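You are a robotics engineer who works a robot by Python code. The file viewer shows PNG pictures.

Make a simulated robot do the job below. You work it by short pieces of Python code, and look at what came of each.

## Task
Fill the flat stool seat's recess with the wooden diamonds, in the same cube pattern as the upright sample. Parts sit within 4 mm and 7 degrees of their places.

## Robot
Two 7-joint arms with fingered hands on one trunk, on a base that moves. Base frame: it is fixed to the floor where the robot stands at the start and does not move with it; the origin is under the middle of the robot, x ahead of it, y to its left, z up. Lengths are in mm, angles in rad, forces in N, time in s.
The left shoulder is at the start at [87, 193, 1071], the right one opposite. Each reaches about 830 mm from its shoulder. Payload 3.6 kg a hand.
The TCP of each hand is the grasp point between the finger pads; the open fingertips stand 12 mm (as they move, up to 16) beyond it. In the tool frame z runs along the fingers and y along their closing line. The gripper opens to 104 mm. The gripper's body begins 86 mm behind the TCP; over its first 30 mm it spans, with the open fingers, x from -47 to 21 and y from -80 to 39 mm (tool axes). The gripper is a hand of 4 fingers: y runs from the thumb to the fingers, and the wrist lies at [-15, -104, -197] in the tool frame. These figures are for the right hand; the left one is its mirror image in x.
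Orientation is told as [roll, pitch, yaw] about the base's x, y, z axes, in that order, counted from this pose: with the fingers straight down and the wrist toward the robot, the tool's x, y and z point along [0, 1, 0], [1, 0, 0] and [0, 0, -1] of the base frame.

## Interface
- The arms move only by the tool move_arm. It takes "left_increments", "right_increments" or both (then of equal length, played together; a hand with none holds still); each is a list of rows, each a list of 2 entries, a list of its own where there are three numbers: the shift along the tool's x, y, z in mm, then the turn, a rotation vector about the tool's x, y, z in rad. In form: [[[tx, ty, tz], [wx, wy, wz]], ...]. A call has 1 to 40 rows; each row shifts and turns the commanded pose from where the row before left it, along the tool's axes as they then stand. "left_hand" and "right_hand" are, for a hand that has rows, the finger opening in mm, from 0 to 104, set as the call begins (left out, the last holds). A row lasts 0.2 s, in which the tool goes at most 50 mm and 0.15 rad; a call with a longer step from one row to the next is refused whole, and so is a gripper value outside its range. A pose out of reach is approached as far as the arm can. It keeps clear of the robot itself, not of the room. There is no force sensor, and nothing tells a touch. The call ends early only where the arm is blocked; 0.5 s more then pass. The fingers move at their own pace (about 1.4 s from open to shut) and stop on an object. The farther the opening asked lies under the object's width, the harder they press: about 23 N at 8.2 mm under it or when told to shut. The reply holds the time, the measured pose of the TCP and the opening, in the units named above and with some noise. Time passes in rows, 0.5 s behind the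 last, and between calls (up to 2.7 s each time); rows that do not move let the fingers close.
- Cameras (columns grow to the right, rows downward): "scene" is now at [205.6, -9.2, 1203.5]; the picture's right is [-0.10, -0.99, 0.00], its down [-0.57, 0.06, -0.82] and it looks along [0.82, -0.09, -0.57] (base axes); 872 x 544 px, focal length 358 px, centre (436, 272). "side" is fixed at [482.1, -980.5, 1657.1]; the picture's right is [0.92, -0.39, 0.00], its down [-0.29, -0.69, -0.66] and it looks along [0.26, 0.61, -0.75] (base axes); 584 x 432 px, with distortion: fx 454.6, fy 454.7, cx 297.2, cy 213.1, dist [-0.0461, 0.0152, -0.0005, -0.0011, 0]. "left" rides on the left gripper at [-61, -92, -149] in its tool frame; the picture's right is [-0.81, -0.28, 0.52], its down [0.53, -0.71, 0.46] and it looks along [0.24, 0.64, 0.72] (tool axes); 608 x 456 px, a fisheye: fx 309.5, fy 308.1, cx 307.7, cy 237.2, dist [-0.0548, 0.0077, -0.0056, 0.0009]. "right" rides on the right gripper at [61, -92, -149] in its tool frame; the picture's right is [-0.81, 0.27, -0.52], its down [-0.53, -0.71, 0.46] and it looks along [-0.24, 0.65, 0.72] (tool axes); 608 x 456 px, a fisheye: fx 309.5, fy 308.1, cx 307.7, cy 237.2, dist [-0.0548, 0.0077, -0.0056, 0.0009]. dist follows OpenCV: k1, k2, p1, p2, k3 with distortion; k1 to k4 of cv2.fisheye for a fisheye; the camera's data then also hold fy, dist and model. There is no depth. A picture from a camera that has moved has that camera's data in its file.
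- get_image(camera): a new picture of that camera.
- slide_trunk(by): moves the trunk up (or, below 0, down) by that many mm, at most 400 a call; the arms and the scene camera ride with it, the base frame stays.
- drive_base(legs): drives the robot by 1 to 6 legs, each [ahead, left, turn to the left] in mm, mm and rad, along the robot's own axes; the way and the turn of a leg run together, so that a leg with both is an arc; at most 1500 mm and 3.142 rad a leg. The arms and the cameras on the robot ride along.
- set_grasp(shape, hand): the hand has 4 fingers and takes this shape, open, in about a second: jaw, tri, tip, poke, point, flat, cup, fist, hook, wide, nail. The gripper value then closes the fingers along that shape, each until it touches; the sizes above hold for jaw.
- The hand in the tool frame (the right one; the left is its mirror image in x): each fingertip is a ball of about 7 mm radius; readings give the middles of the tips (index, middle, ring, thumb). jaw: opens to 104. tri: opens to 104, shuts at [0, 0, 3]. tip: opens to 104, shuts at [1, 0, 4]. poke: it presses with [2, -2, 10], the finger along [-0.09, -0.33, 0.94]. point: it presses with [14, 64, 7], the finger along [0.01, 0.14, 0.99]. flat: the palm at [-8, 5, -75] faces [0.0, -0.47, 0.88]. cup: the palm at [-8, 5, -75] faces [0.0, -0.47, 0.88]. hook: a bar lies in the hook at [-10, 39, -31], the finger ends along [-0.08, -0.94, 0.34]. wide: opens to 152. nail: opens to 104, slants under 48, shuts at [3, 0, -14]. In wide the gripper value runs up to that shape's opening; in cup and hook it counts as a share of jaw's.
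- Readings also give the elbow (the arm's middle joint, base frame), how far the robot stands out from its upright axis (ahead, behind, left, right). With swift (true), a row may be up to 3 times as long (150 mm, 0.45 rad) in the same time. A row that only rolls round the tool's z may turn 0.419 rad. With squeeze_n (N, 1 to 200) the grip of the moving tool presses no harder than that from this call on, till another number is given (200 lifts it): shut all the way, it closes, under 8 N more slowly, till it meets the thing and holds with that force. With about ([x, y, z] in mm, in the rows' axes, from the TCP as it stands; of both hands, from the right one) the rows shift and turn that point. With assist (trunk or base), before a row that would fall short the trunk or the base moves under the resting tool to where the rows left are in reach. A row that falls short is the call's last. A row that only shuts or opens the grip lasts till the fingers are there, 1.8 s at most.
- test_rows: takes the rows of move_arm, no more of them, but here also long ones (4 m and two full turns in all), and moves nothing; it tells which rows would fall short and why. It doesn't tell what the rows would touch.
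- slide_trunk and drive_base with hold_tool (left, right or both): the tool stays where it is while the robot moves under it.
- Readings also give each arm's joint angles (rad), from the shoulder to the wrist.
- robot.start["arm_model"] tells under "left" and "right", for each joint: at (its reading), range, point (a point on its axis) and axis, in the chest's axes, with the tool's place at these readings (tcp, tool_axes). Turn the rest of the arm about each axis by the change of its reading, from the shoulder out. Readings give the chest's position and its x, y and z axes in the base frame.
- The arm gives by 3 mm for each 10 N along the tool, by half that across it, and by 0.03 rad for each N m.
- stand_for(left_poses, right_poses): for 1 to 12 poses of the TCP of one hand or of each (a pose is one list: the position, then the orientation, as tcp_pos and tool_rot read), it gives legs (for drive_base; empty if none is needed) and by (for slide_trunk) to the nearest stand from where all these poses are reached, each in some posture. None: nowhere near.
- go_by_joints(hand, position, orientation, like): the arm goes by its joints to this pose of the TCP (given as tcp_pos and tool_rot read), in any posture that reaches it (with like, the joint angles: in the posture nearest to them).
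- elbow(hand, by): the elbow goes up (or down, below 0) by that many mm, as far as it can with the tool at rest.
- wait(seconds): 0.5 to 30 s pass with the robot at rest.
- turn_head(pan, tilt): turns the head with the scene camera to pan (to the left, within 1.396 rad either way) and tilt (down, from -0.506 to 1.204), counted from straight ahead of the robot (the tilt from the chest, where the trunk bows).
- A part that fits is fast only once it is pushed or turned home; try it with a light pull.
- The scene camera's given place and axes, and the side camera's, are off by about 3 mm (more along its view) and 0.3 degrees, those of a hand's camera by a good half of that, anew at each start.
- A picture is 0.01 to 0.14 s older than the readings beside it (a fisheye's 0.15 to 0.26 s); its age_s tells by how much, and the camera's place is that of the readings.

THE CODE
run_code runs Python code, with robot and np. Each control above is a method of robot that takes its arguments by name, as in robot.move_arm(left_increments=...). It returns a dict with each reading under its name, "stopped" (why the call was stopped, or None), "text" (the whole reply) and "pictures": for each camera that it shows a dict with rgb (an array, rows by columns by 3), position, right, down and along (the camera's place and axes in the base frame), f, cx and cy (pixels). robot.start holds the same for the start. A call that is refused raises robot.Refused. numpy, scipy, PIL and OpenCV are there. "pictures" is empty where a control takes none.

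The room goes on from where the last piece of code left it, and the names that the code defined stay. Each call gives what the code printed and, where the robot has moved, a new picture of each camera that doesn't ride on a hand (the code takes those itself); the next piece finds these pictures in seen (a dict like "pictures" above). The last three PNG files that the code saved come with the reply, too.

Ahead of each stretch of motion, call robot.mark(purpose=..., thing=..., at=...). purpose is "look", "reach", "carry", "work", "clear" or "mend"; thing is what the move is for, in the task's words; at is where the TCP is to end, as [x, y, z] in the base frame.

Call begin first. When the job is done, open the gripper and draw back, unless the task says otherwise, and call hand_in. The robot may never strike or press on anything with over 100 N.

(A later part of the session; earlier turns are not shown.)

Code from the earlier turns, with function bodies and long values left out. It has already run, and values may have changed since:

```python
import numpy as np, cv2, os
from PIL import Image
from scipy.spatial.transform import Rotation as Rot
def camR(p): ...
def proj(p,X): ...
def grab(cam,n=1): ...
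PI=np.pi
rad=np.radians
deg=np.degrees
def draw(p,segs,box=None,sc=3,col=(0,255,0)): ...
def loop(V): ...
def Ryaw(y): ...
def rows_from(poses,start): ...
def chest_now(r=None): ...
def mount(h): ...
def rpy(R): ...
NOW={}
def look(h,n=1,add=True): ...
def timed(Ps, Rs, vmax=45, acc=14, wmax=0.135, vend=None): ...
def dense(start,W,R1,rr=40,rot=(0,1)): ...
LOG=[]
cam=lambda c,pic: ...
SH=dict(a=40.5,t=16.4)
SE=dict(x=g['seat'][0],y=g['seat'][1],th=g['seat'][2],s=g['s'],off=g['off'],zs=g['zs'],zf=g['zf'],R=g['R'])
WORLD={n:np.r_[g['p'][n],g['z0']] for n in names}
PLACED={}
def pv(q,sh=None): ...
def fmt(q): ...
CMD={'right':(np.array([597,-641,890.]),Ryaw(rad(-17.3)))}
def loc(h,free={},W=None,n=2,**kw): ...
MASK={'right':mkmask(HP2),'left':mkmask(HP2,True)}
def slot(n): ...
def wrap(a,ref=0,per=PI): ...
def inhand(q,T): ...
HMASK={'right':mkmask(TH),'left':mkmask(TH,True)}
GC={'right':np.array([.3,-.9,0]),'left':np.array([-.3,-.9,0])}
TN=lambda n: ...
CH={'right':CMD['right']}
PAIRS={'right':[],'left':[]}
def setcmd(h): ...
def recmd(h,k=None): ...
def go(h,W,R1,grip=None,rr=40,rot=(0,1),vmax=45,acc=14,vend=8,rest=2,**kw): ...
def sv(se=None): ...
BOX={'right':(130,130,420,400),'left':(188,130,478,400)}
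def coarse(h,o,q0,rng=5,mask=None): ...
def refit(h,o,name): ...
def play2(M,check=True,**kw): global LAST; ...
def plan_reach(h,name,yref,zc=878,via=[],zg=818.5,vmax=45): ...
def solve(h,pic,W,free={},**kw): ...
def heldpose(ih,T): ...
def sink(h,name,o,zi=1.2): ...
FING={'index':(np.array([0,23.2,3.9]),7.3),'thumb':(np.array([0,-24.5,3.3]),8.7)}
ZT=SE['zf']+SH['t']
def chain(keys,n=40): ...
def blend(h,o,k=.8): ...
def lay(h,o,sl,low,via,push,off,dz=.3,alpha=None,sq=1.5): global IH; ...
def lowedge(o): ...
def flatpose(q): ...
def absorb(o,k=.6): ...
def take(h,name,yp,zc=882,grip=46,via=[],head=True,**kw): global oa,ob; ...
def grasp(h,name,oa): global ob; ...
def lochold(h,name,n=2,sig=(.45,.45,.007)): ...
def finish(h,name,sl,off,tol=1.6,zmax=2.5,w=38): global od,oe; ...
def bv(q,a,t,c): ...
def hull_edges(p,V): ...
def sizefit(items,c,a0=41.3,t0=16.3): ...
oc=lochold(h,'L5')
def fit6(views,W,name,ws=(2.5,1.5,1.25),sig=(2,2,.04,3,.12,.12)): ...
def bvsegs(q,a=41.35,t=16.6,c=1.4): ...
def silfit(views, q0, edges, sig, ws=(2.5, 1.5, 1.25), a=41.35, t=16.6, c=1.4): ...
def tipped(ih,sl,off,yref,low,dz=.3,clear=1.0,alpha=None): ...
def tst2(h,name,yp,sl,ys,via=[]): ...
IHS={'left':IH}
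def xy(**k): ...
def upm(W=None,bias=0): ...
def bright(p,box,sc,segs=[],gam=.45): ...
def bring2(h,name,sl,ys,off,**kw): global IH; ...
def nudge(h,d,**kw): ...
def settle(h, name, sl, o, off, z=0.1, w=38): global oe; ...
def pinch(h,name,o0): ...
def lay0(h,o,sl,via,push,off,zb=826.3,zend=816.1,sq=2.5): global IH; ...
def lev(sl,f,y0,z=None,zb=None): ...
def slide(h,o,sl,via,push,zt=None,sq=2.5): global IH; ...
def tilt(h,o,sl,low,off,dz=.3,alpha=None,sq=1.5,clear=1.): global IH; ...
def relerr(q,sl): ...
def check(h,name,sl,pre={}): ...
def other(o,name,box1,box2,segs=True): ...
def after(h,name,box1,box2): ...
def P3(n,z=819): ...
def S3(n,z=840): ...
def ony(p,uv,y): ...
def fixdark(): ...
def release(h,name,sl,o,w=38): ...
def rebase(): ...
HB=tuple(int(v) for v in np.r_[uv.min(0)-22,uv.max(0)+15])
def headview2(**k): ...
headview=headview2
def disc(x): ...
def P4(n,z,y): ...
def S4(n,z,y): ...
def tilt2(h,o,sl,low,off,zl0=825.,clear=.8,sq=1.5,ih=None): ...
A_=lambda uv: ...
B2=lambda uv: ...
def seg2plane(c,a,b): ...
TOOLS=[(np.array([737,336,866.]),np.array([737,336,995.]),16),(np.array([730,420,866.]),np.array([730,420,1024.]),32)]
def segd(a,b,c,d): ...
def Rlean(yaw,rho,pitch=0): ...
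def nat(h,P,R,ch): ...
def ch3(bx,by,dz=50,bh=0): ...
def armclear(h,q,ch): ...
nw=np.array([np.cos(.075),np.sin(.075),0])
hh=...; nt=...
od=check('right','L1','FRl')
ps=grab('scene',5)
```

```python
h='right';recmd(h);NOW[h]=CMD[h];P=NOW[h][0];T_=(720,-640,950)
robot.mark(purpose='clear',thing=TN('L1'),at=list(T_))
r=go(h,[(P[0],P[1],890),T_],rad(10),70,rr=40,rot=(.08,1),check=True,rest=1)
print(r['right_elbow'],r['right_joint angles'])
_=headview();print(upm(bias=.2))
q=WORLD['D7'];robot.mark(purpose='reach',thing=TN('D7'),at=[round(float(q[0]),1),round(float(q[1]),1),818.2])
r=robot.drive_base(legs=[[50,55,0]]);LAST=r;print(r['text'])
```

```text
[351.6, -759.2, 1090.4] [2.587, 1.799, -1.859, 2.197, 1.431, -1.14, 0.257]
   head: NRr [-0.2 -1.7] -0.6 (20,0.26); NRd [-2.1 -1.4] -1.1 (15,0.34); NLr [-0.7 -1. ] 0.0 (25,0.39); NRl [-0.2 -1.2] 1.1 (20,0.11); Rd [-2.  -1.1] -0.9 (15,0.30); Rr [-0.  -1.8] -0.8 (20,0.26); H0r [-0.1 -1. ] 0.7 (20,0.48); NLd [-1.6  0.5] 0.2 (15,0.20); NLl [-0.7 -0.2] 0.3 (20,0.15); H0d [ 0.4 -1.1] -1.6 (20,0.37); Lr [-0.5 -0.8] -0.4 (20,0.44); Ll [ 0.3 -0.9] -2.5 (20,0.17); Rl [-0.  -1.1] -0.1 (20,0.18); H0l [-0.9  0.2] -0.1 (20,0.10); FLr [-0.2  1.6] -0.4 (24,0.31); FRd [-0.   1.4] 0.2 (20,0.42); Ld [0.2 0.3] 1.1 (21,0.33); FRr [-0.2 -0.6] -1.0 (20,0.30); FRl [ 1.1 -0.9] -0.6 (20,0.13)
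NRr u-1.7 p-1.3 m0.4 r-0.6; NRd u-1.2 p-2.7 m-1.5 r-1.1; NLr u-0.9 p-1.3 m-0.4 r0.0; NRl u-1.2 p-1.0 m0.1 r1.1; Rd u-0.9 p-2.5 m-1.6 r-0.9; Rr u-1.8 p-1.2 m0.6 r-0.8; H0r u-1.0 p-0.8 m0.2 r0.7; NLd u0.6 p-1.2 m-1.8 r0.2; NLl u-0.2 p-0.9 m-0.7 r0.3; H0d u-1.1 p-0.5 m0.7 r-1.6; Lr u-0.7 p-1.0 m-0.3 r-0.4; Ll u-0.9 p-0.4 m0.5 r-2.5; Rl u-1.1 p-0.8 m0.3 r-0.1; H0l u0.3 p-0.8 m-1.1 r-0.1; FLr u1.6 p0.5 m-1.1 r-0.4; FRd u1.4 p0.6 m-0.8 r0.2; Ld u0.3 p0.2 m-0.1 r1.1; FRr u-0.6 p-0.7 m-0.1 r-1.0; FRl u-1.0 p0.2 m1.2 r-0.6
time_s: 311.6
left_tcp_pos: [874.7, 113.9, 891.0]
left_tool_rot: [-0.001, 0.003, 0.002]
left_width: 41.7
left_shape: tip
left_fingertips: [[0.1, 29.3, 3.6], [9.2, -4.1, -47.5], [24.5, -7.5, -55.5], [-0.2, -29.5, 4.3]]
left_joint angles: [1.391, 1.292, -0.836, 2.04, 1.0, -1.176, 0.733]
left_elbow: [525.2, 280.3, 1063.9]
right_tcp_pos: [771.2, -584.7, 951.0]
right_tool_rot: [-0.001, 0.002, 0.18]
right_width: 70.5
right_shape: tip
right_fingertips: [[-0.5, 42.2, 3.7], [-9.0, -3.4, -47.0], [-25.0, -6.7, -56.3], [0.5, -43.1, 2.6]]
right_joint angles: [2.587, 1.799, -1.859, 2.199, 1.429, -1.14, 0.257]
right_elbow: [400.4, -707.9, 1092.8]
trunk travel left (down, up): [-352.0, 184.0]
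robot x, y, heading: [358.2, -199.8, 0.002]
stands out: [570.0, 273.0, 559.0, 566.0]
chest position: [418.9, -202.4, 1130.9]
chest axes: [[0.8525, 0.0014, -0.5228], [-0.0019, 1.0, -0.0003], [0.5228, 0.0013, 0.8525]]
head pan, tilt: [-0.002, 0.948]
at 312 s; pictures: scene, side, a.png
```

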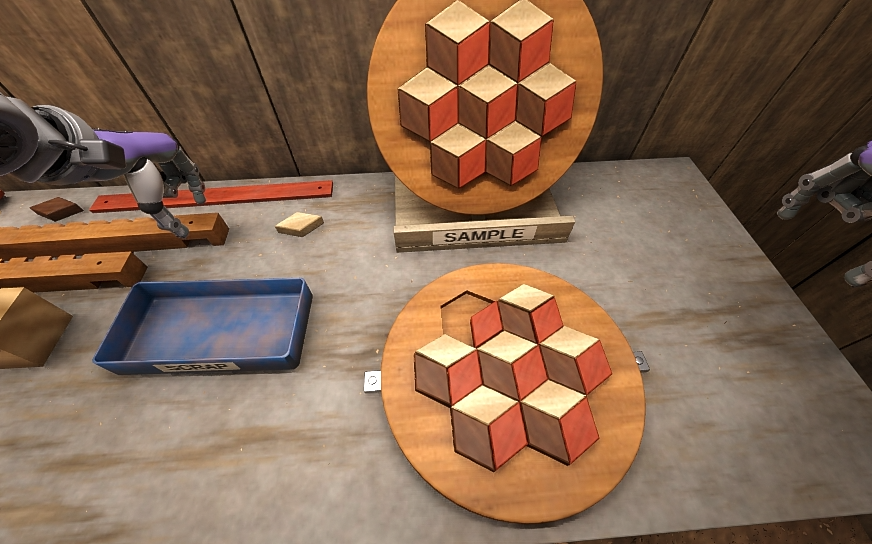

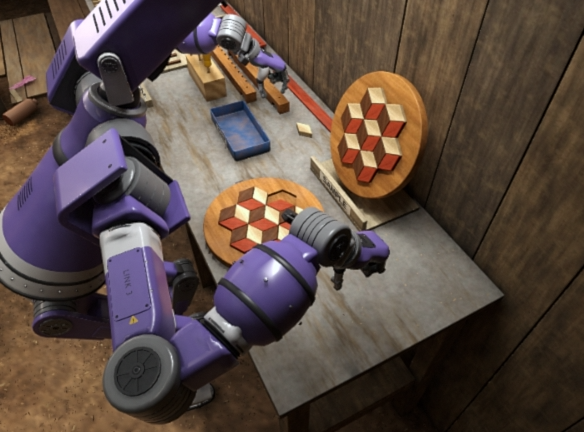

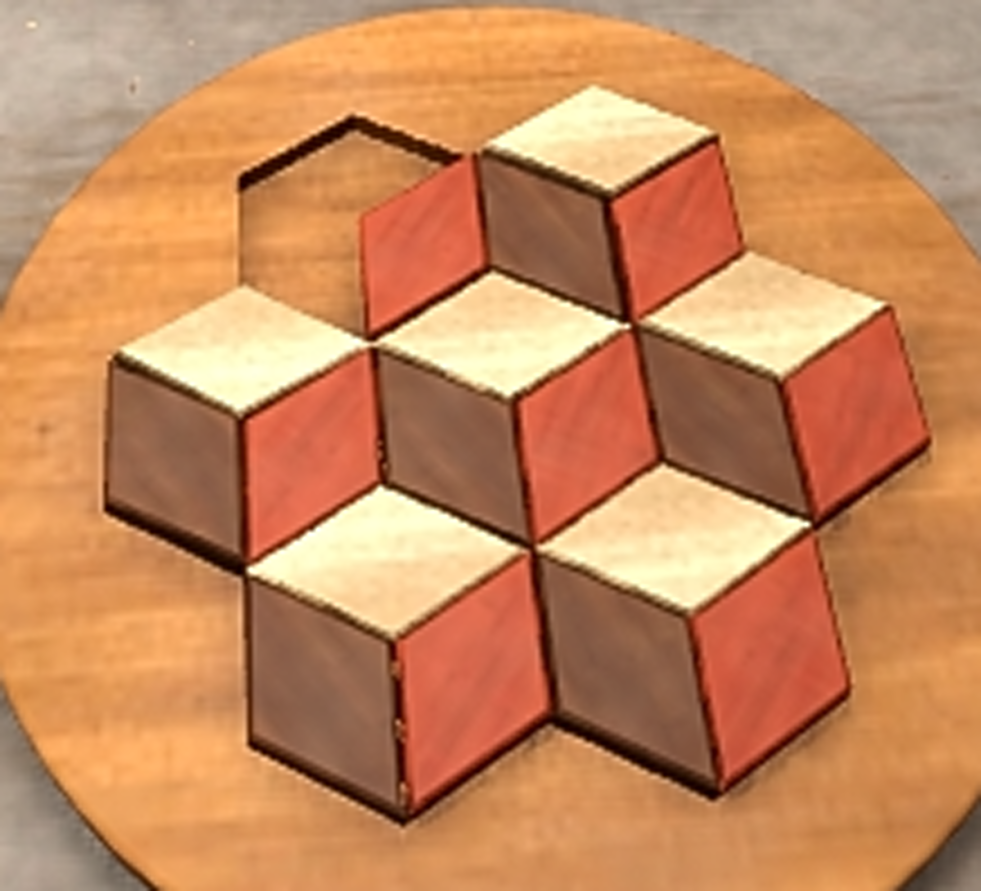

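```python
print(GC,FING,ZT,SH,SE,BOX,HB,IHS['left'],TOOLS)
print({k:fmt(v) for k,v in WORLD.items()});print(PLACED)
```

```text
{'right': array([ 0.3, -0.6,  0. ]), 'left': array([ 0. , -0.8,  0. ])} {'index': (array([ 0. , 23.2,  3.9]), 7.3), 'thumb': (array([  0. , -24.5,   3.3]), 8.7)} 832.35 {'a': 40.45, 't': 16.45} {'x': 692.3, 'y': -287.2, 'th': 0.075, 's': 42.03, 'off': 0.5, 'zs': 823.9, 'zf': 815.9, 'R': 147.6} {'right': (130, 130, 420, 400), 'left': (188, 130, 478, 400)} (346, 235, 564, 433) (array([ 0.22233506, -0.32310339,  1.22387051]), array([[ 0.8675959 ,  0.49726257, -0.00270263],
       [ 0.49726411, -0.86759921, -0.00011467],
       [-0.00240182, -0.00124443, -0.99999634]])) [(array([737., 336., 866.]), array([737., 336., 995.]), 16), (array([730., 420., 866.]), array([ 730.,  420., 1024.]), 32)]
{'L7': array([927.9,  10.2, 106.7, 800.6]), 'D7': array([962.6, 413.5,  96.6, 800.6]), 'R3': array([ 622.8, -348.9,  -26.3,  815.9]), 'D5': array([ 618.2, -312.3,   33.2,  815.9]), 'R2': array([ 616.9, -275.6,  154.3,  815.9]), 'L3': array([ 652.9, -327.9,   95.4,  815.9]), 'D4': array([ 683.9, -343.5,   33.4,  815.9]), 'R1': array([ 688.6, -380.6,  153.5,  815.9]), 'R4': array([ 683.1, -307.1,  -25. ,  815.9]), 'D6': array([ 613.3, -237.8,   34.5,  815.9]), 'L5': array([ 647. , -254.3,   94.6,  815.9]), 'D3': array([ 680.9, -271. ,   32.7,  815.9]), 'R6': array([ 677.2, -234.3,  -26.1,  815.9]), 'L4': array([ 708.1, -214. ,   91.8,  815.9]), 'L2': array([ 718.7, -359.3,   94.2,  815.9]), 'L6': array([ 712.4, -285.4,   94.2,  815.9]), 'R5': array([ 743.1, -263.5,  -26.1,  815.9]), 'D2': array([ 746. , -300. ,   34.4,  815.9]), 'D1': array([ 675.2, -197. ,   35.4,  815.9]), 'R7': array([ 748.5, -338.3,  -26.7,  815.9]), 'L1': array([ 779.9, -318.1,   93.7,  815.9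])}
{'R3': 'NRr', 'D5': 'NRd', 'R2': 'NLr', 'L3': 'NRl', 'D4': 'Rd', 'R1': 'Rr', 'R4': 'H0r', 'D6': 'NLd', 'L5': 'NLl', 'D3': 'H0d', 'R6': 'Lr', 'L4': 'Ll', 'L2': 'Rl', 'L6': 'H0l', 'R5': 'FLr', 'D2': 'FRd', 'D1': 'Ld', 'R7': 'FRr', 'L1': 'FRl'}
at 312 s; pictures: none, as the robot has not moved
```

```python
print(LAST['text'])
rebase()
ps=grab('scene',3)
uv=proj(cam('scene',ps),sv()[:18]);print(uv.min(0),uv.max(0))
HB=tuple(int(v) for v in (*(uv.min(0)-18),*(uv.max(0)+18)));print(HB)
o=headview(upd=0);print(upm(o['W']))
pl=look('left',2);Image.fromarray(pl['rgb']).save('b.png');Image.fromarray(ps['rgb']).save('c.png')
print(NOW['left'][0],deg(rpy(NOW['left'][1])))
```

```text
time_s: 311.6
left_tcp_pos: [874.7, 113.9, 891.0]
left_tool_rot: [-0.001, 0.003, 0.002]
left_width: 41.7
left_shape: tip
left_fingertips: [[0.1, 29.3, 3.6], [9.2, -4.1, -47.5], [24.5, -7.5, -55.5], [-0.2, -29.5, 4.3]]
left_joint angles: [1.391, 1.292, -0.836, 2.04, 1.0, -1.176, 0.733]
left_elbow: [525.2, 280.3, 1063.9]
right_tcp_pos: [771.2, -584.7, 951.0]
right_tool_rot: [-0.001, 0.002, 0.18]
right_width: 70.5
right_shape: tip
right_fingertips: [[-0.5, 42.2, 3.7], [-9.0, -3.4, -47.0], [-25.0, -6.7, -56.3], [0.5, -43.1, 2.6]]
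right_joint angles: [2.587, 1.799, -1.859, 2.199, 1.429, -1.14, 0.257]
right_elbow: [400.4, -707.9, 1092.8]
trunk travel left (down, up): [-352.0, 184.0]
robot x, y, heading: [358.2, -199.8, 0.002]
stands out: [570.0, 273.0, 559.0, 566.0]
chest position: [418.9, -202.4, 1130.9]
chest axes: [[0.8525, 0.0014, -0.5228], [-0.0019, 1.0, -0.0003], [0.5228, 0.0013, 0.8525]]
head pan, tilt: [-0.002, 0.948]
[412.4431092  286.19146817] [608.21232675 471.82705639]
(394, 268, 626, 489)
   head: NRr [ 0.5 -1.9] -1.0 (20,0.42); NRd [-2.2 -1.8] -1.5 (15,0.32); NLr [-0.6 -1.2] -0.1 (20,0.39); NRl [-0.3 -1.7] 0.7 (22,0.11); Rd [-2.  -1.4] -1.2 (15,0.28); Rr [ 0.  -2.2] -0.7 (20,0.36); H0r [-0.3 -1.4] 0.3 (20,0.43); NLd [-0.9  0.3] 1.6 (15,0.36); NLl [-0.9 -0.4] 0.2 (20,0.11); H0d [ 0.1 -1.4] -1.3 (15,0.31); Lr [-0.4 -1.2] -0.7 (22,0.42); Ll [ 0.1 -1.2] -2.3 (20,0.23); Rl [-0.1 -1.5] -0.3 (20,0.15); H0l [-1.  -0.1] -0.1 (20,0.08); FLr [-0.2  1.3] -0.3 (24,0.26); FRd [0. 1.] 0.0 (20,0.42); Ld [0.3 0.4] 1.7 (20,0.23); FRr [-0.2 -1. ] -0.8 (20,0.25); FRl [ 1.  -1.2] -0.8 (20,0.17)
NRr u-2.0 p-0.7 m1.3 r-1.0; NRd u-1.6 p-2.8 m-1.2 r-1.5; NLr u-1.1 p-1.2 m-0.0 r-0.1; NRl u-1.7 p-1.2 m0.5 r0.7; Rd u-1.2 p-2.5 m-1.2 r-1.2; Rr u-2.2 p-1.2 m1.0 r-0.7; H0r u-1.4 p-1.1 m0.3 r0.3; NLd u0.4 p-0.5 m-0.9 r1.6; NLl u-0.4 p-1.0 m-0.6 r0.2; H0d u-1.4 p-0.7 m0.7 r-1.3; Lr u-1.2 p-1.0 m0.2 r-0.7; Ll u-1.2 p-0.6 m0.6 r-2.3; Rl u-1.5 p-0.9 m0.6 r-0.3; H0l u-0.1 p-0.9 m-0.8 r-0.1; FLr u1.3 p0.6 m-0.7 r-0.3; FRd u1.0 p0.6 m-0.4 r0.0; Ld u0.4 p0.4 m0.1 r1.7; FRr u-1.0 p-0.8 m0.2 r-0.8; FRl u-1.3 p0.2 m1.5 r-0.8
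[875.57184123 114.15907881 890.80768563] [-0.04891824  0.1313901   0.1314811 ]
at 312 s; pictures: a.png, b.png, c.png
```

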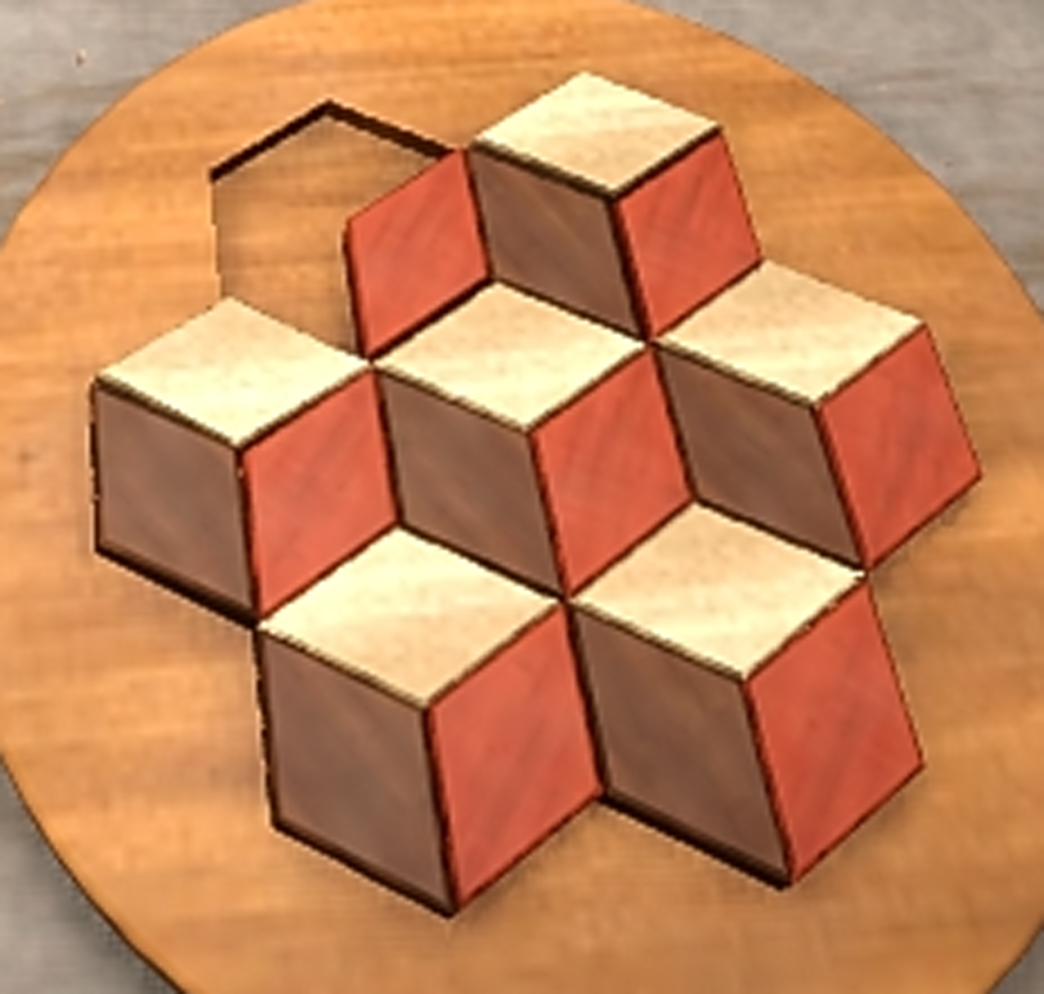

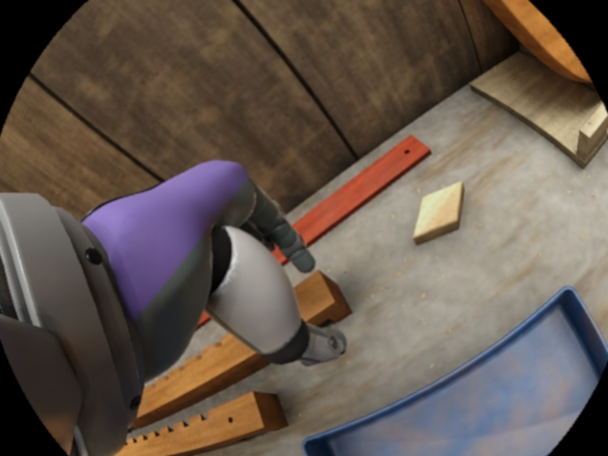

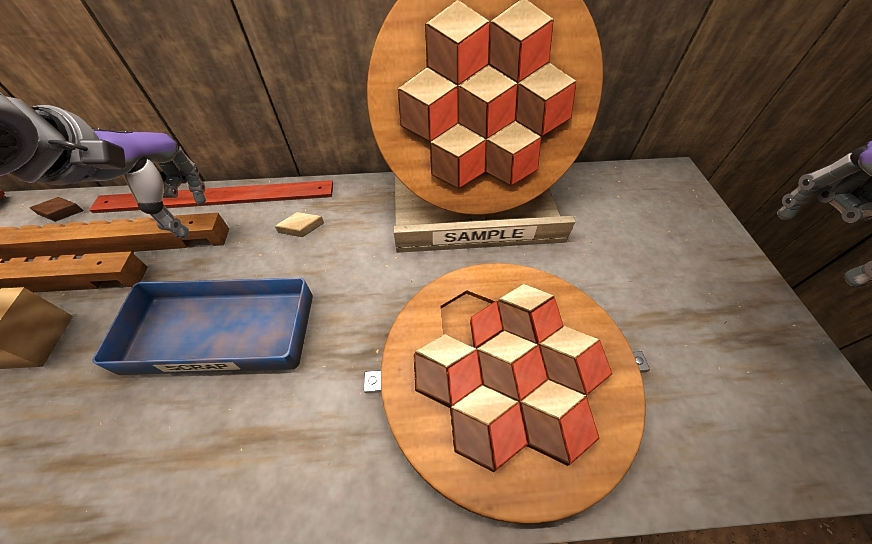

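```python
print(hh if np.ndim(hh)==0 else np.array(hh));print(nw,nt)
sd=grab('side',3);Image.fromarray(cv2.resize(sd['rgb'],None,fx=2,fy=2,interpolation=cv2.INTER_CUBIC)).save('a.png')
Image.fromarray(draw(cam('scene',ps),loop(pv(WORLD['D7'])[:4])+loop(pv(WORLD['L7'])[:4]),(0,80,340,300),4)).save('b.png')
m=(HMASK['left']*255).astype(np.uint8);m2=(MASK['left']*255).astype(np.uint8)
Image.fromarray(np.hstack([m,m2])).save('c.png')
```

```text
65
[0.99718882 0.07492971 0.        ] [-0.4896615   0.84148422 -0.22833291]
at 312 s; pictures: a.png, b.png, c.png
```

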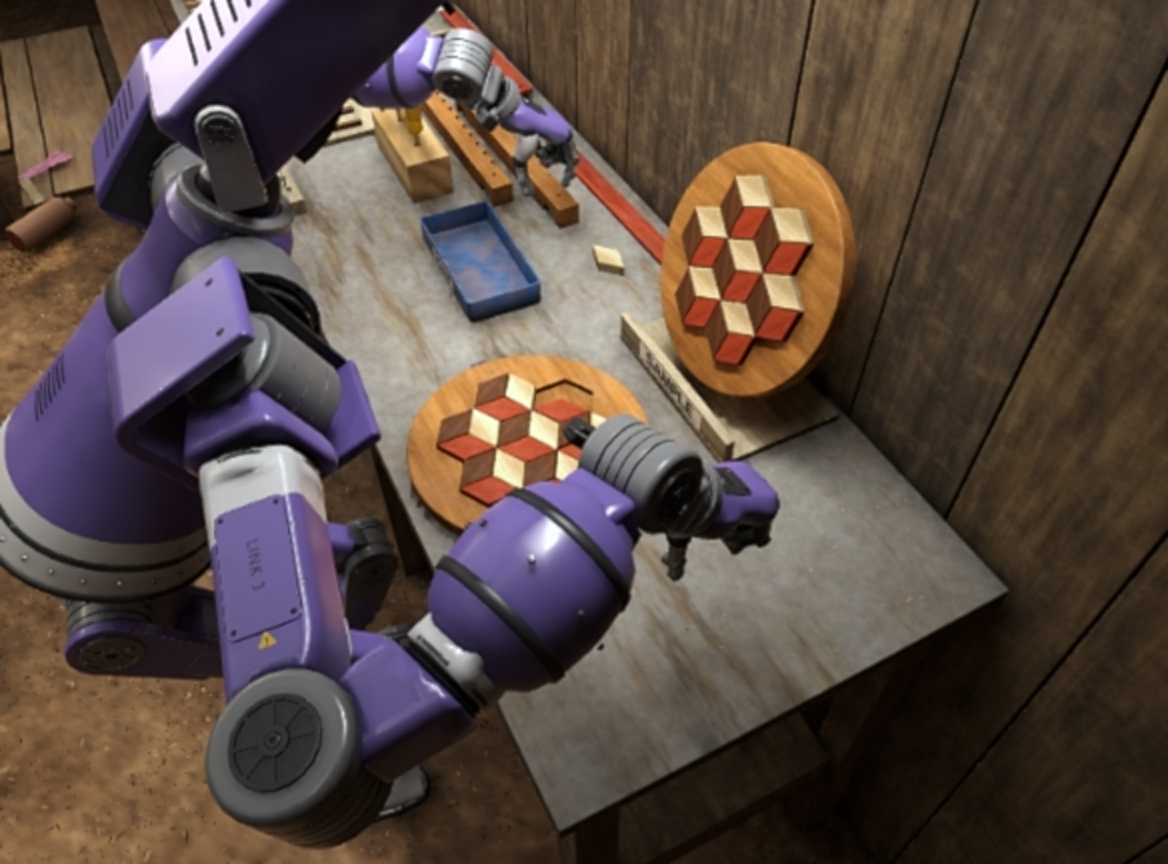

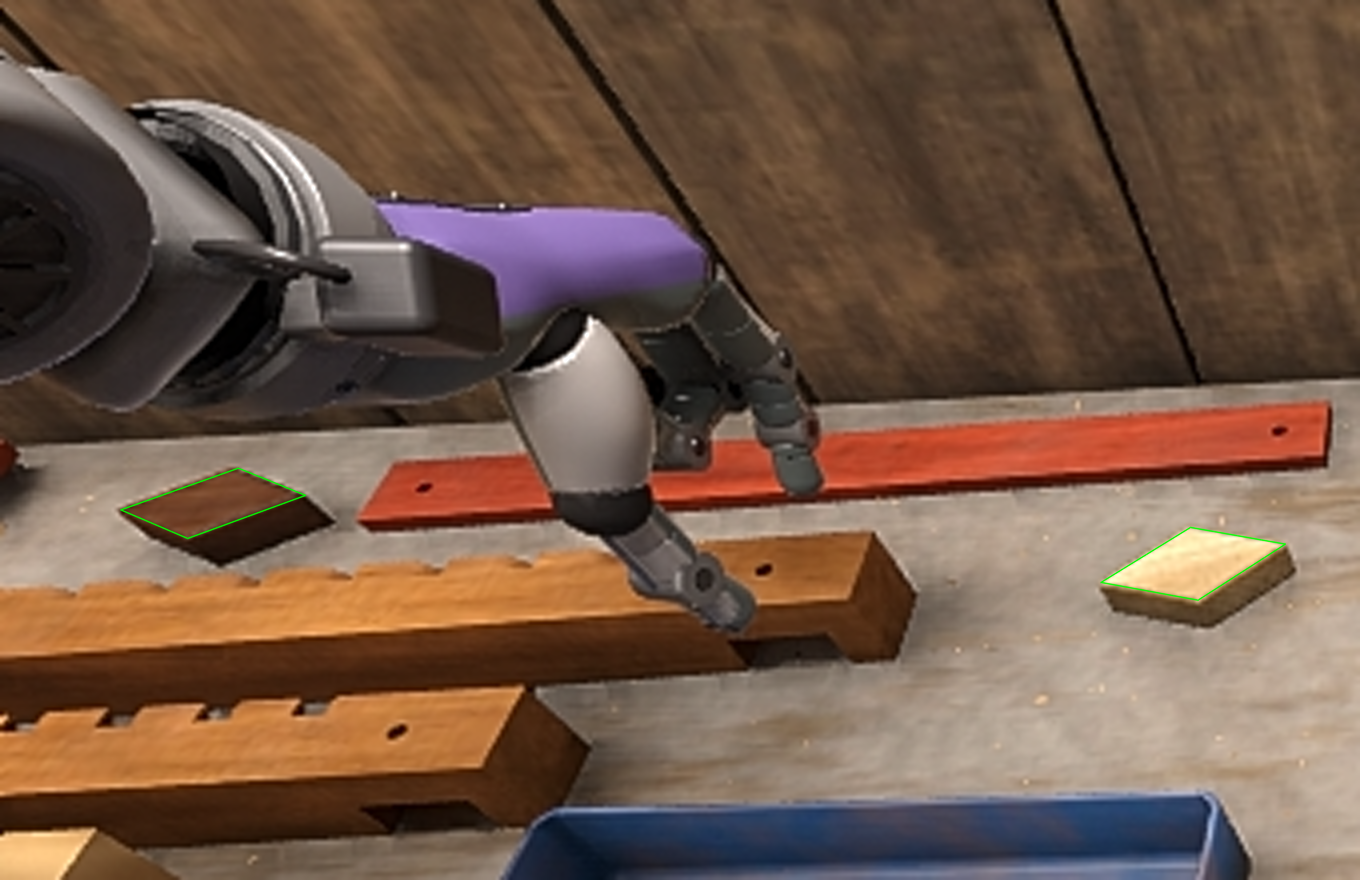

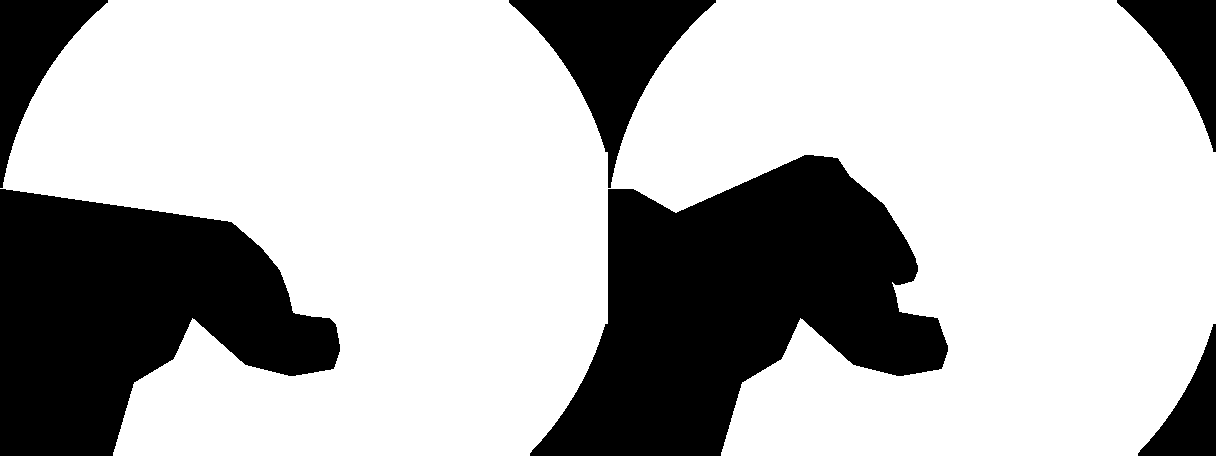

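```python
LEAN={'left':np.eye(3),'right':np.eye(3)};GC0={k:v.copy() for k,v in GC.items()};FING0=dict(FING)
def tool(h,pic):
    t,Rc=mount(h);Rt=camR(pic).T@Rc
    return pic['position']-Rt@t,Rt@LEAN[h].T
def realrows(h,rows):return [[[float(v) for v in LEAN[h].T@a],[float(v) for v in LEAN[h].T@b]] for a,b in rows]
def trows(h,poses,start=None):
    return robot.test_rows(**{h+'_increments':realrows(h,rows_from(poses,start or NOW[h]))})['text']
def play(h,poses,grip=None,pre=0,check=False,**kw):
    global LAST
    rows=rows_from(poses,NOW[h])
    if check:
        t=trows(h,poses).split('\n')[0]
        if 'every row' not in t: raise RuntimeError(t)
    a={h+'_increments':realrows(h,[[[0,0,0],[0,0,0]]]*pre+rows)}
    if grip is not None:a[h+'_hand']=grip
    r=robot.move_arm(**a,**kw);LAST=r;LOG.append(r)
    if poses:NOW[h]=poses[-1]
    P,R=CH[h]
    for a,b in rows:P=P+R@np.array(a);R=R@Rot.from_rotvec(b).as_matrix()
    CH[h]=(P,R);setcmd(h)
    if r['stopped']: print('STOPPED',r['text']);raise RuntimeError(r['stopped'])
    return r
def setlean(h,rho):
    Ln=Rot.from_rotvec([0,rad(rho),0]).as_matrix();D=LEAN[h]@Ln.T;cv=lambda T:(T[0],T[1]@D)
    NOW[h]=cv(NOW[h]);CH[h]=cv(CH[h]);PAIRS[h]=[(cv(a),cv(b)) for a,b in PAIRS[h]];LEAN[h]=Ln;setcmd(h)
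    GC[h]=GC0[h]+[3.6*np.sin(rad(rho)),0,0]
    for k in FING:FING[k]=(Ln@FING0[k][0],FING0[k][1])
h='left';setlean(h,22);print(deg(rpy(NOW[h][1])),GC[h],FING)
print(np.abs(Ryaw(rad(37))@LEAN[h]-Rlean(37,22)).max())
q=WORLD['D7'];y=wrap(q[2]-PI/3,rad(37));print(deg(y))
Pg=np.r_[q[:2],818.3]-Ryaw(y)@GC[h];Ph=Pg+[-7,0,45]
W=[(930,385,888),Ph]
ps_=timed(*dense(NOW[h],W,y,45,(0,.85)),vmax=45,vend=6)
ch=chest_now()
for P_,R_ in ps_+[(Pg,Ryaw(y))]:
    Q,E,d=nat(h,P_,R_@LEAN[h],ch);c_=[armclear(h,qq,ch)[0] for qq in Q[::3]]
    print(np.round(P_),np.round(deg(rpy(R_))),len(Q),round(d),np.round([E[:,2].min(),E[:,2].max()]) if len(Q) else '',np.round([min(c_),max(c_)]) if c_ else '')
s=slot('FLd');print(s,deg(s[2]))
print(trows(h,ps_+[(Pg,Ryaw(y)),(Pg+[-10,0,70],Ryaw(y)),(np.array([830,100,900.]),Ryaw(rad(5))),(np.r_[s[:2],885],Ryaw(rad(-26))),(np.r_[s[:2],835],Ryaw(rad(-26)))]))
```

```text
[-22.04891824   0.1313901    0.1314811 ] [ 1.34858374 -0.8         0.        ] {'index': (array([ 1.46096571, 23.2       ,  3.61601703]), 7.3), 'thumb': (array([  1.23620176, -24.5       ,   3.05970672]), 8.7)}
0.0
36.612654947520674
[877. 122. 891.] [-22.   0.   1.] 11 368 [ 937. 1167.] [ 93. 114.]
[881. 142. 891.] [-21.   0.   3.] 11 377 [ 944. 1172.] [ 86. 109.]
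[888. 175. 890.] [-18.   0.   7.] 11 391 [ 936. 1154.] [76. 95.]
[896. 215. 890.] [-14.   0.  13.] 11 410 [ 946. 1158.] [65. 87.]
[903. 252. 889.] [-10.   0.  19.] 12 431 [ 941. 1160.] [55. 74.]
[911. 289. 889.] [-7.  0. 25.] 14 455 [ 941. 1179.] [46. 78.]
[918. 324. 889.] [-4.  0. 31.] 15 482 [ 946. 1178.] [38. 66.]
[924. 355. 888.] [-1.  0. 34.] 15 507 [ 964. 1175.] [30. 62.]
[932. 379. 884.] [-0.  0. 37.] 16 530 [ 973. 1169.] [27. 68.]
[941. 395. 878.] [ 0.  0. 37.] 17 547 [ 980. 1162.] [22. 63.]
[949. 405. 870.] [ 0.  0. 37.] 18 560 [ 986. 1153.] [22. 59.]
[955. 411. 865.] [ 0.  0. 37.] 18 568 [ 995. 1146.] [23. 57.]
[957. 413. 863.] [ 0.  0. 37.] 19 571 [ 998. 1150.] [24. 57.]
[964. 413. 818.] [ 0.  0. 37.] 20 584 [ 993. 1113.] [21. 40.]
[ 740.59875255 -228.81829544    0.59859878  815.9       ] 34.29718346348119
every row is in reach
left fingertips at the last pose, as now bent (base frame): [[766.0, -241.0, 831.0], [731.0, -236.0, 881.0], [734.0, -224.0, 896.0], [713.0, -215.0, 831.0]]
at 312 s; pictures: scene, side
```

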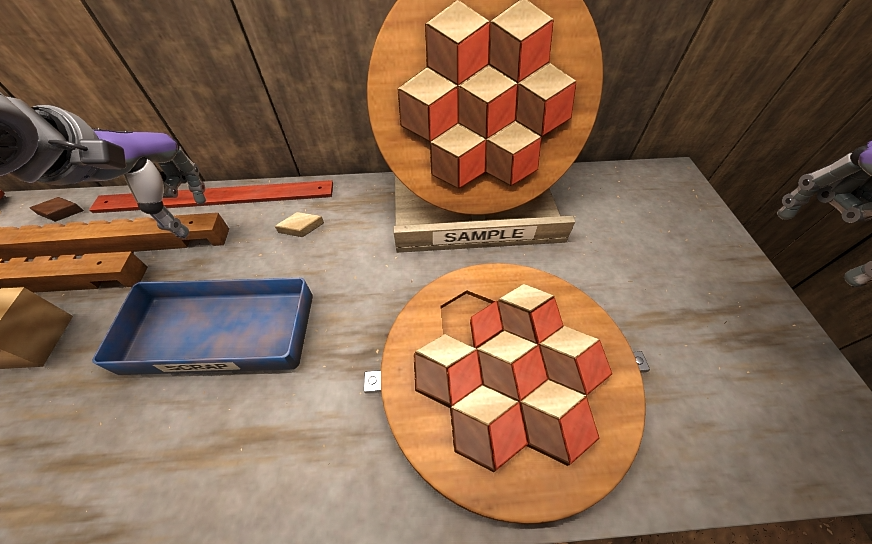

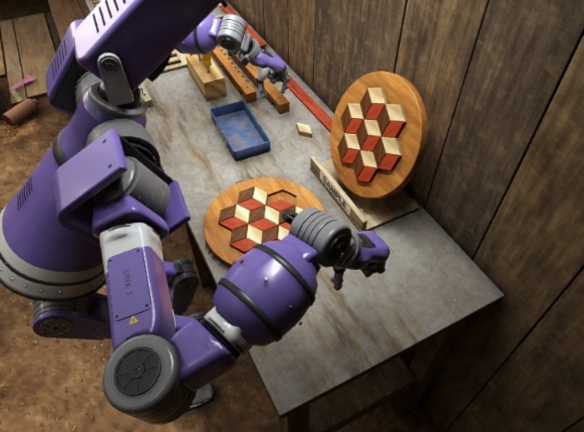

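```python
robot.mark(purpose='reach',thing=TN('D7'),at=[round(float(v),1) for v in Pg])
r=play(h,ps_+[ps_[-1]]*2,check=True)
print(r['left_elbow'],r['left_joint angles'],armclear(h,np.array(r['left_joint angles']),chest_now())[0])
oa=loc(h,{'D7':(4,4,.08)},ws=(6,3,1.5));print(fmt(oa['W']['D7']),np.round(inhand(oa['W']['D7'],oa['tool'])[0],1))
wall=lambda y,z:np.array([1031-.075*(y-385),y,z])
Image.fromarray(draw(oa['c'],loop(pv(oa['W']['D7'])[:4])+[(wall(y,800.6),wall(y+20,800.6)) for y in range(300,600,40)],None,2)).save('a.png')
ps=grab('scene',2);Image.fromarray(draw(cam('scene',ps),[],(0,30,300,330),3.5)).save('b.png')
sd=grab('side',2);Image.fromarray(draw(sd,[],(150,0,330,130),6)).save('c.png')
```

```text
[630.4, 224.3, 1047.3] [1.679, 0.925, -0.894, 0.85, 0.555, -1.201, 0.433] 25.217433346249862
left tcp [955.8 413.8 863.5] rpy [ 0.08  0.12 36.61] vs aim [-1.2  0.9  0.2] [ 0.08  0.12 -0.  ] vs cmd [-1.2  0.9  0.2] d [-0.1  0.   0.2] rms 0.25 30 {'D7': 30, 'seat': 0} {'D7': 0.25}
[963.6 412.7  97.5 800.6] [-5.5  5.7 46.5]
at 315 s; pictures: scene, side, a.png, b.png, c.png
```

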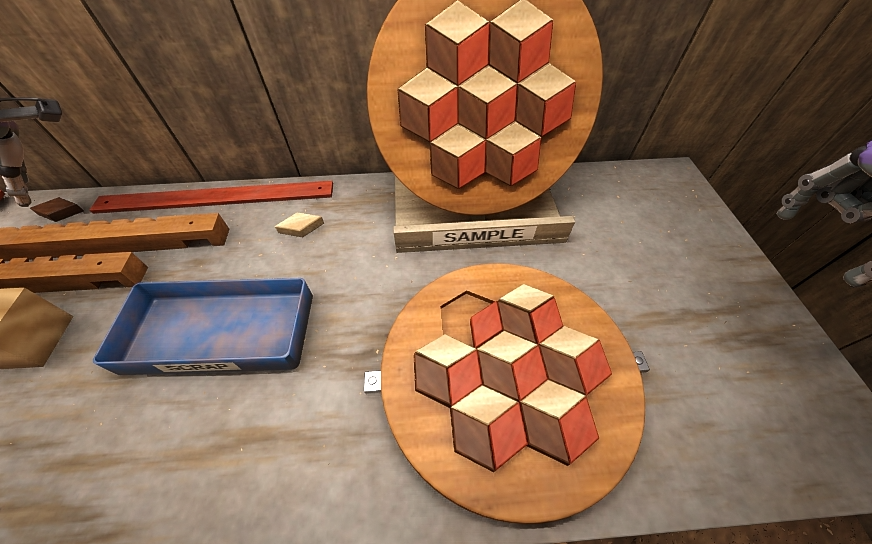

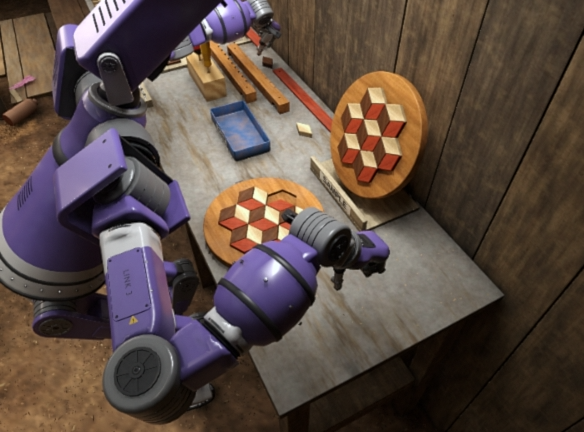

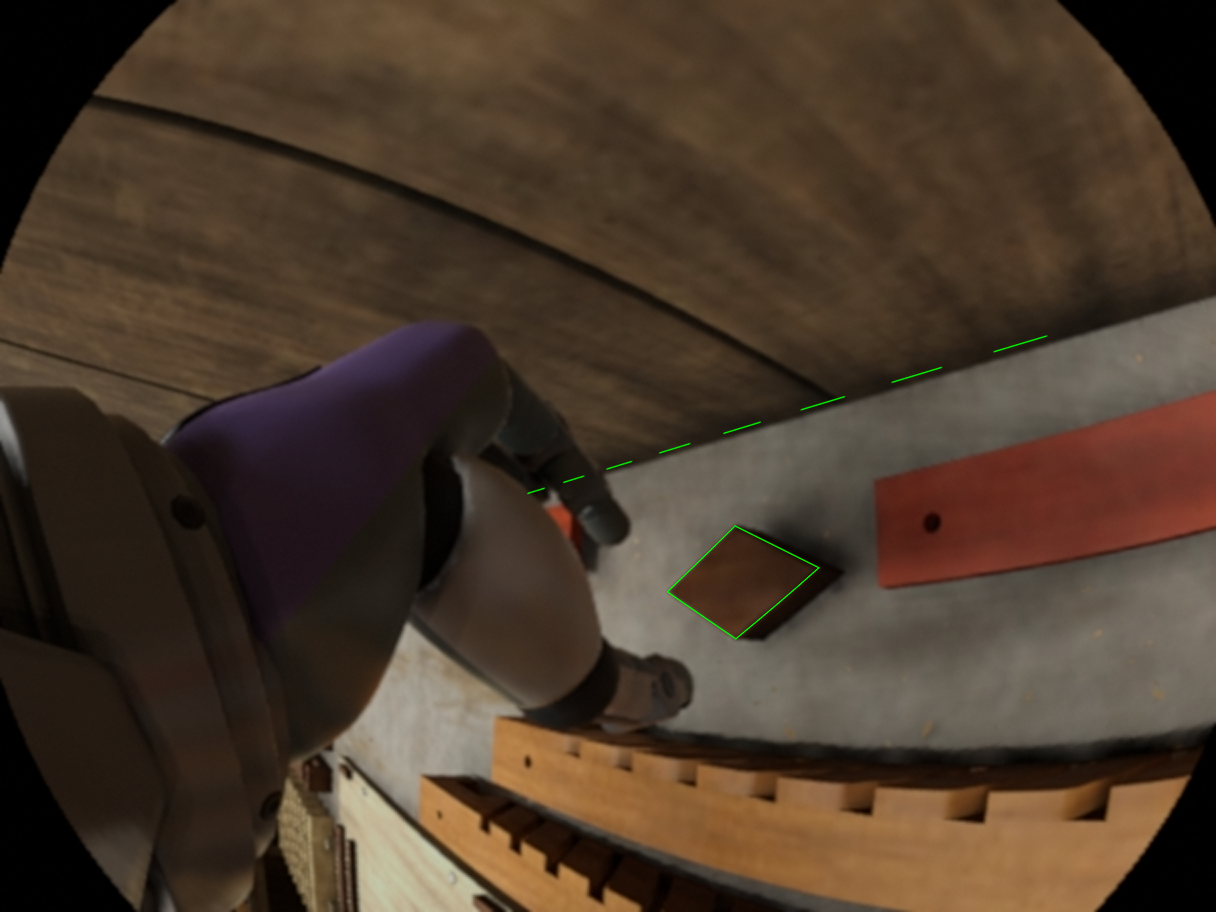

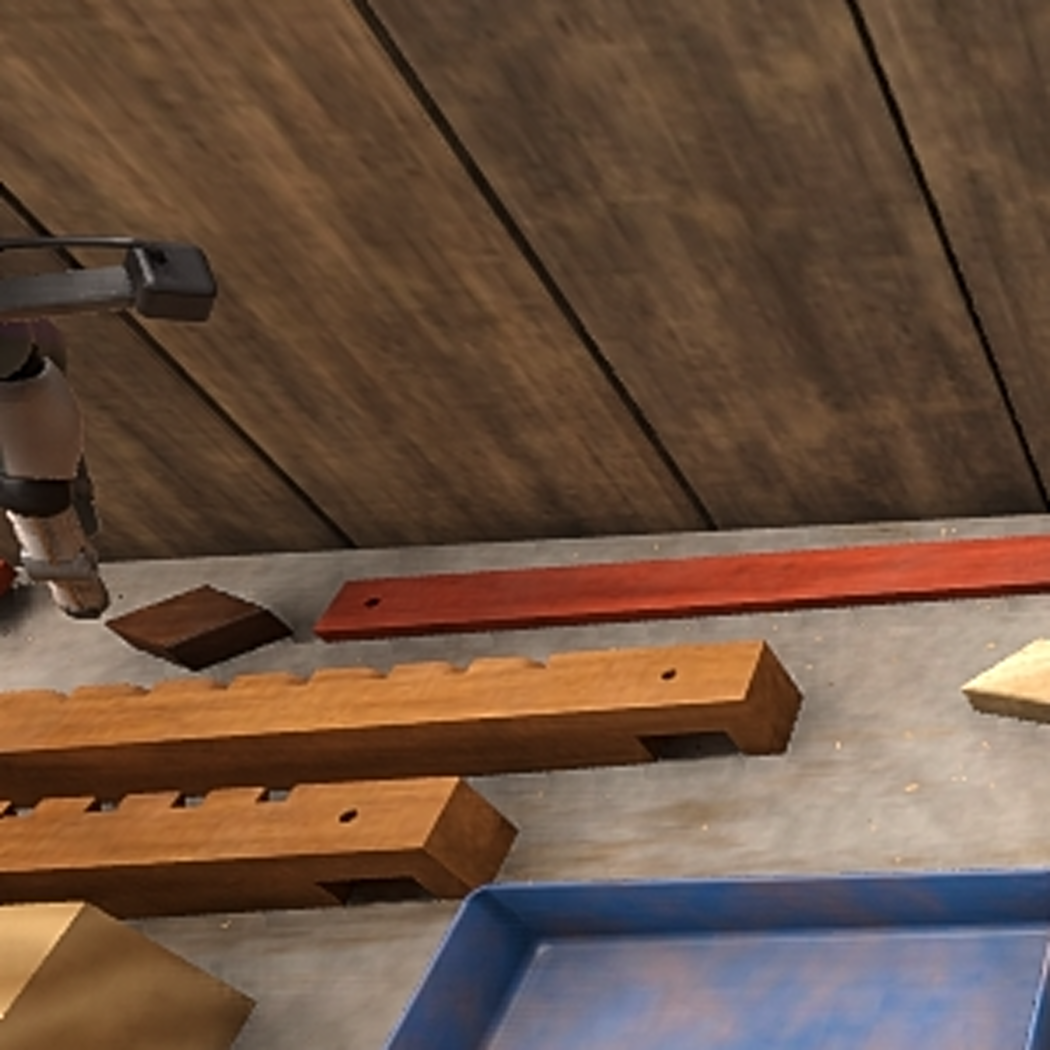

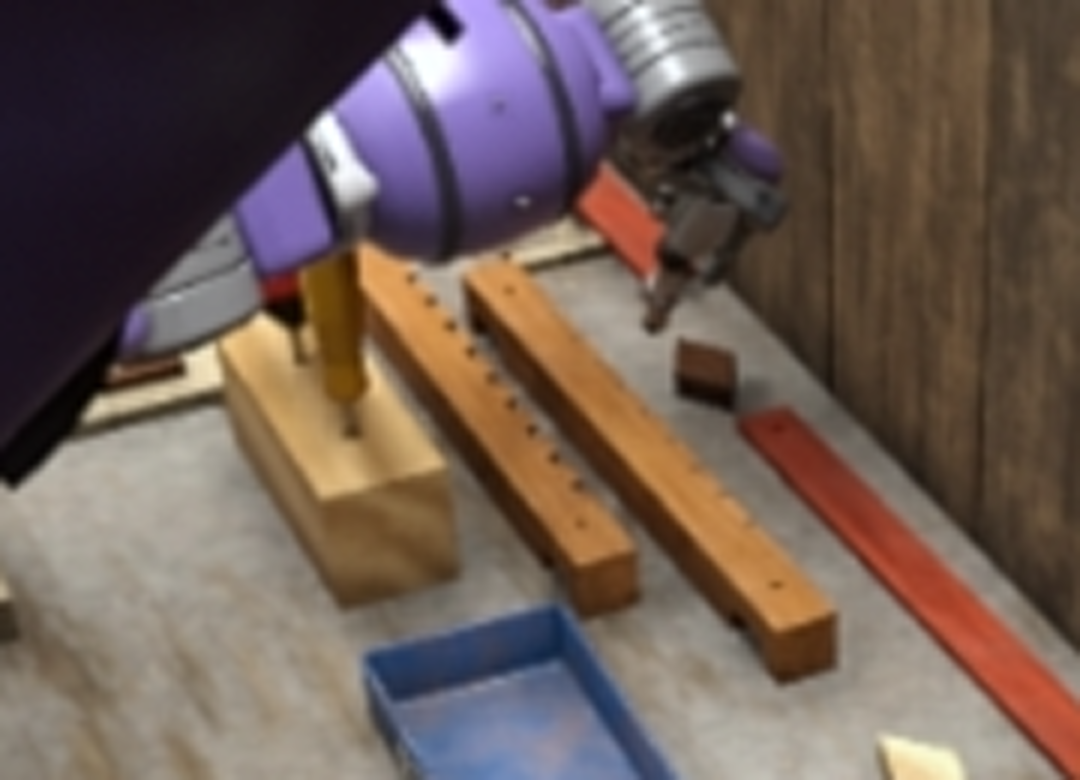

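```python
WORLD['D7']=oa['W']['D7'];recmd(h);NOW[h]=CMD[h];print(NOW[h][0])
q=WORLD['D7'];y=wrap(q[2]-PI/3,rad(37));Pg=np.r_[q[:2],818.2]-Ryaw(y)@GC[h]
robot.mark(purpose='reach',thing=TN('D7'),at=[round(float(v),1) for v in Pg])
r=go(h,[Pg+[-.5,0,22],Pg],y,rr=15,rot=(0,.6),vmax=20,acc=8,vend=4,check=True)
print(r['left_elbow'],r['left_joint angles'],armclear(h,np.array(r['left_joint angles']),chest_now())[0])
oa=loc(h,{'D7':(3,3,.08)},ws=(5,2.5,1.5));print(fmt(oa['W']['D7']),np.round(inhand(oa['W']['D7'],oa['tool'])[0],1),r['left_fingertips'])
Image.fromarray(bright(oa['c'],BOX[h],3.4,loop(pv(oa['W']['D7'])[:4]),gam=.6)).save('a.png')
sd=grab('side',2);Image.fromarray(draw(sd,[],(150,0,330,130),6)).save('c.png')
```

```text
[956.00622897 413.5983881  863.43175733]
[647.1, 205.3, 1030.3] [1.651, 0.831, -0.897, 0.681, 0.513, -1.077, 0.456] 23.647270477187234
left tcp [965.  411.7 817.9] rpy [-0.2  -0.35 37.47] vs aim [-0.1 -0.4 -0.3] [-0.2  -0.35 -0.06] vs cmd [-0.1 -0.4 -0.3] d [0.  0.  0.2] rms 0.22 13 {'D7': 13, 'seat': 0} {'D7': 0.22}
[963.2 412.7  97.4 800.6] [ 1.8 -0.8  0.9] [[0.1, 29.3, 3.6], [9.2, -4.1, -47.5], [24.5, -7.5, -55.5], [-0.2, -29.5, 4.3]]
at 316 s; pictures: scene, side, a.png, c.png
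```

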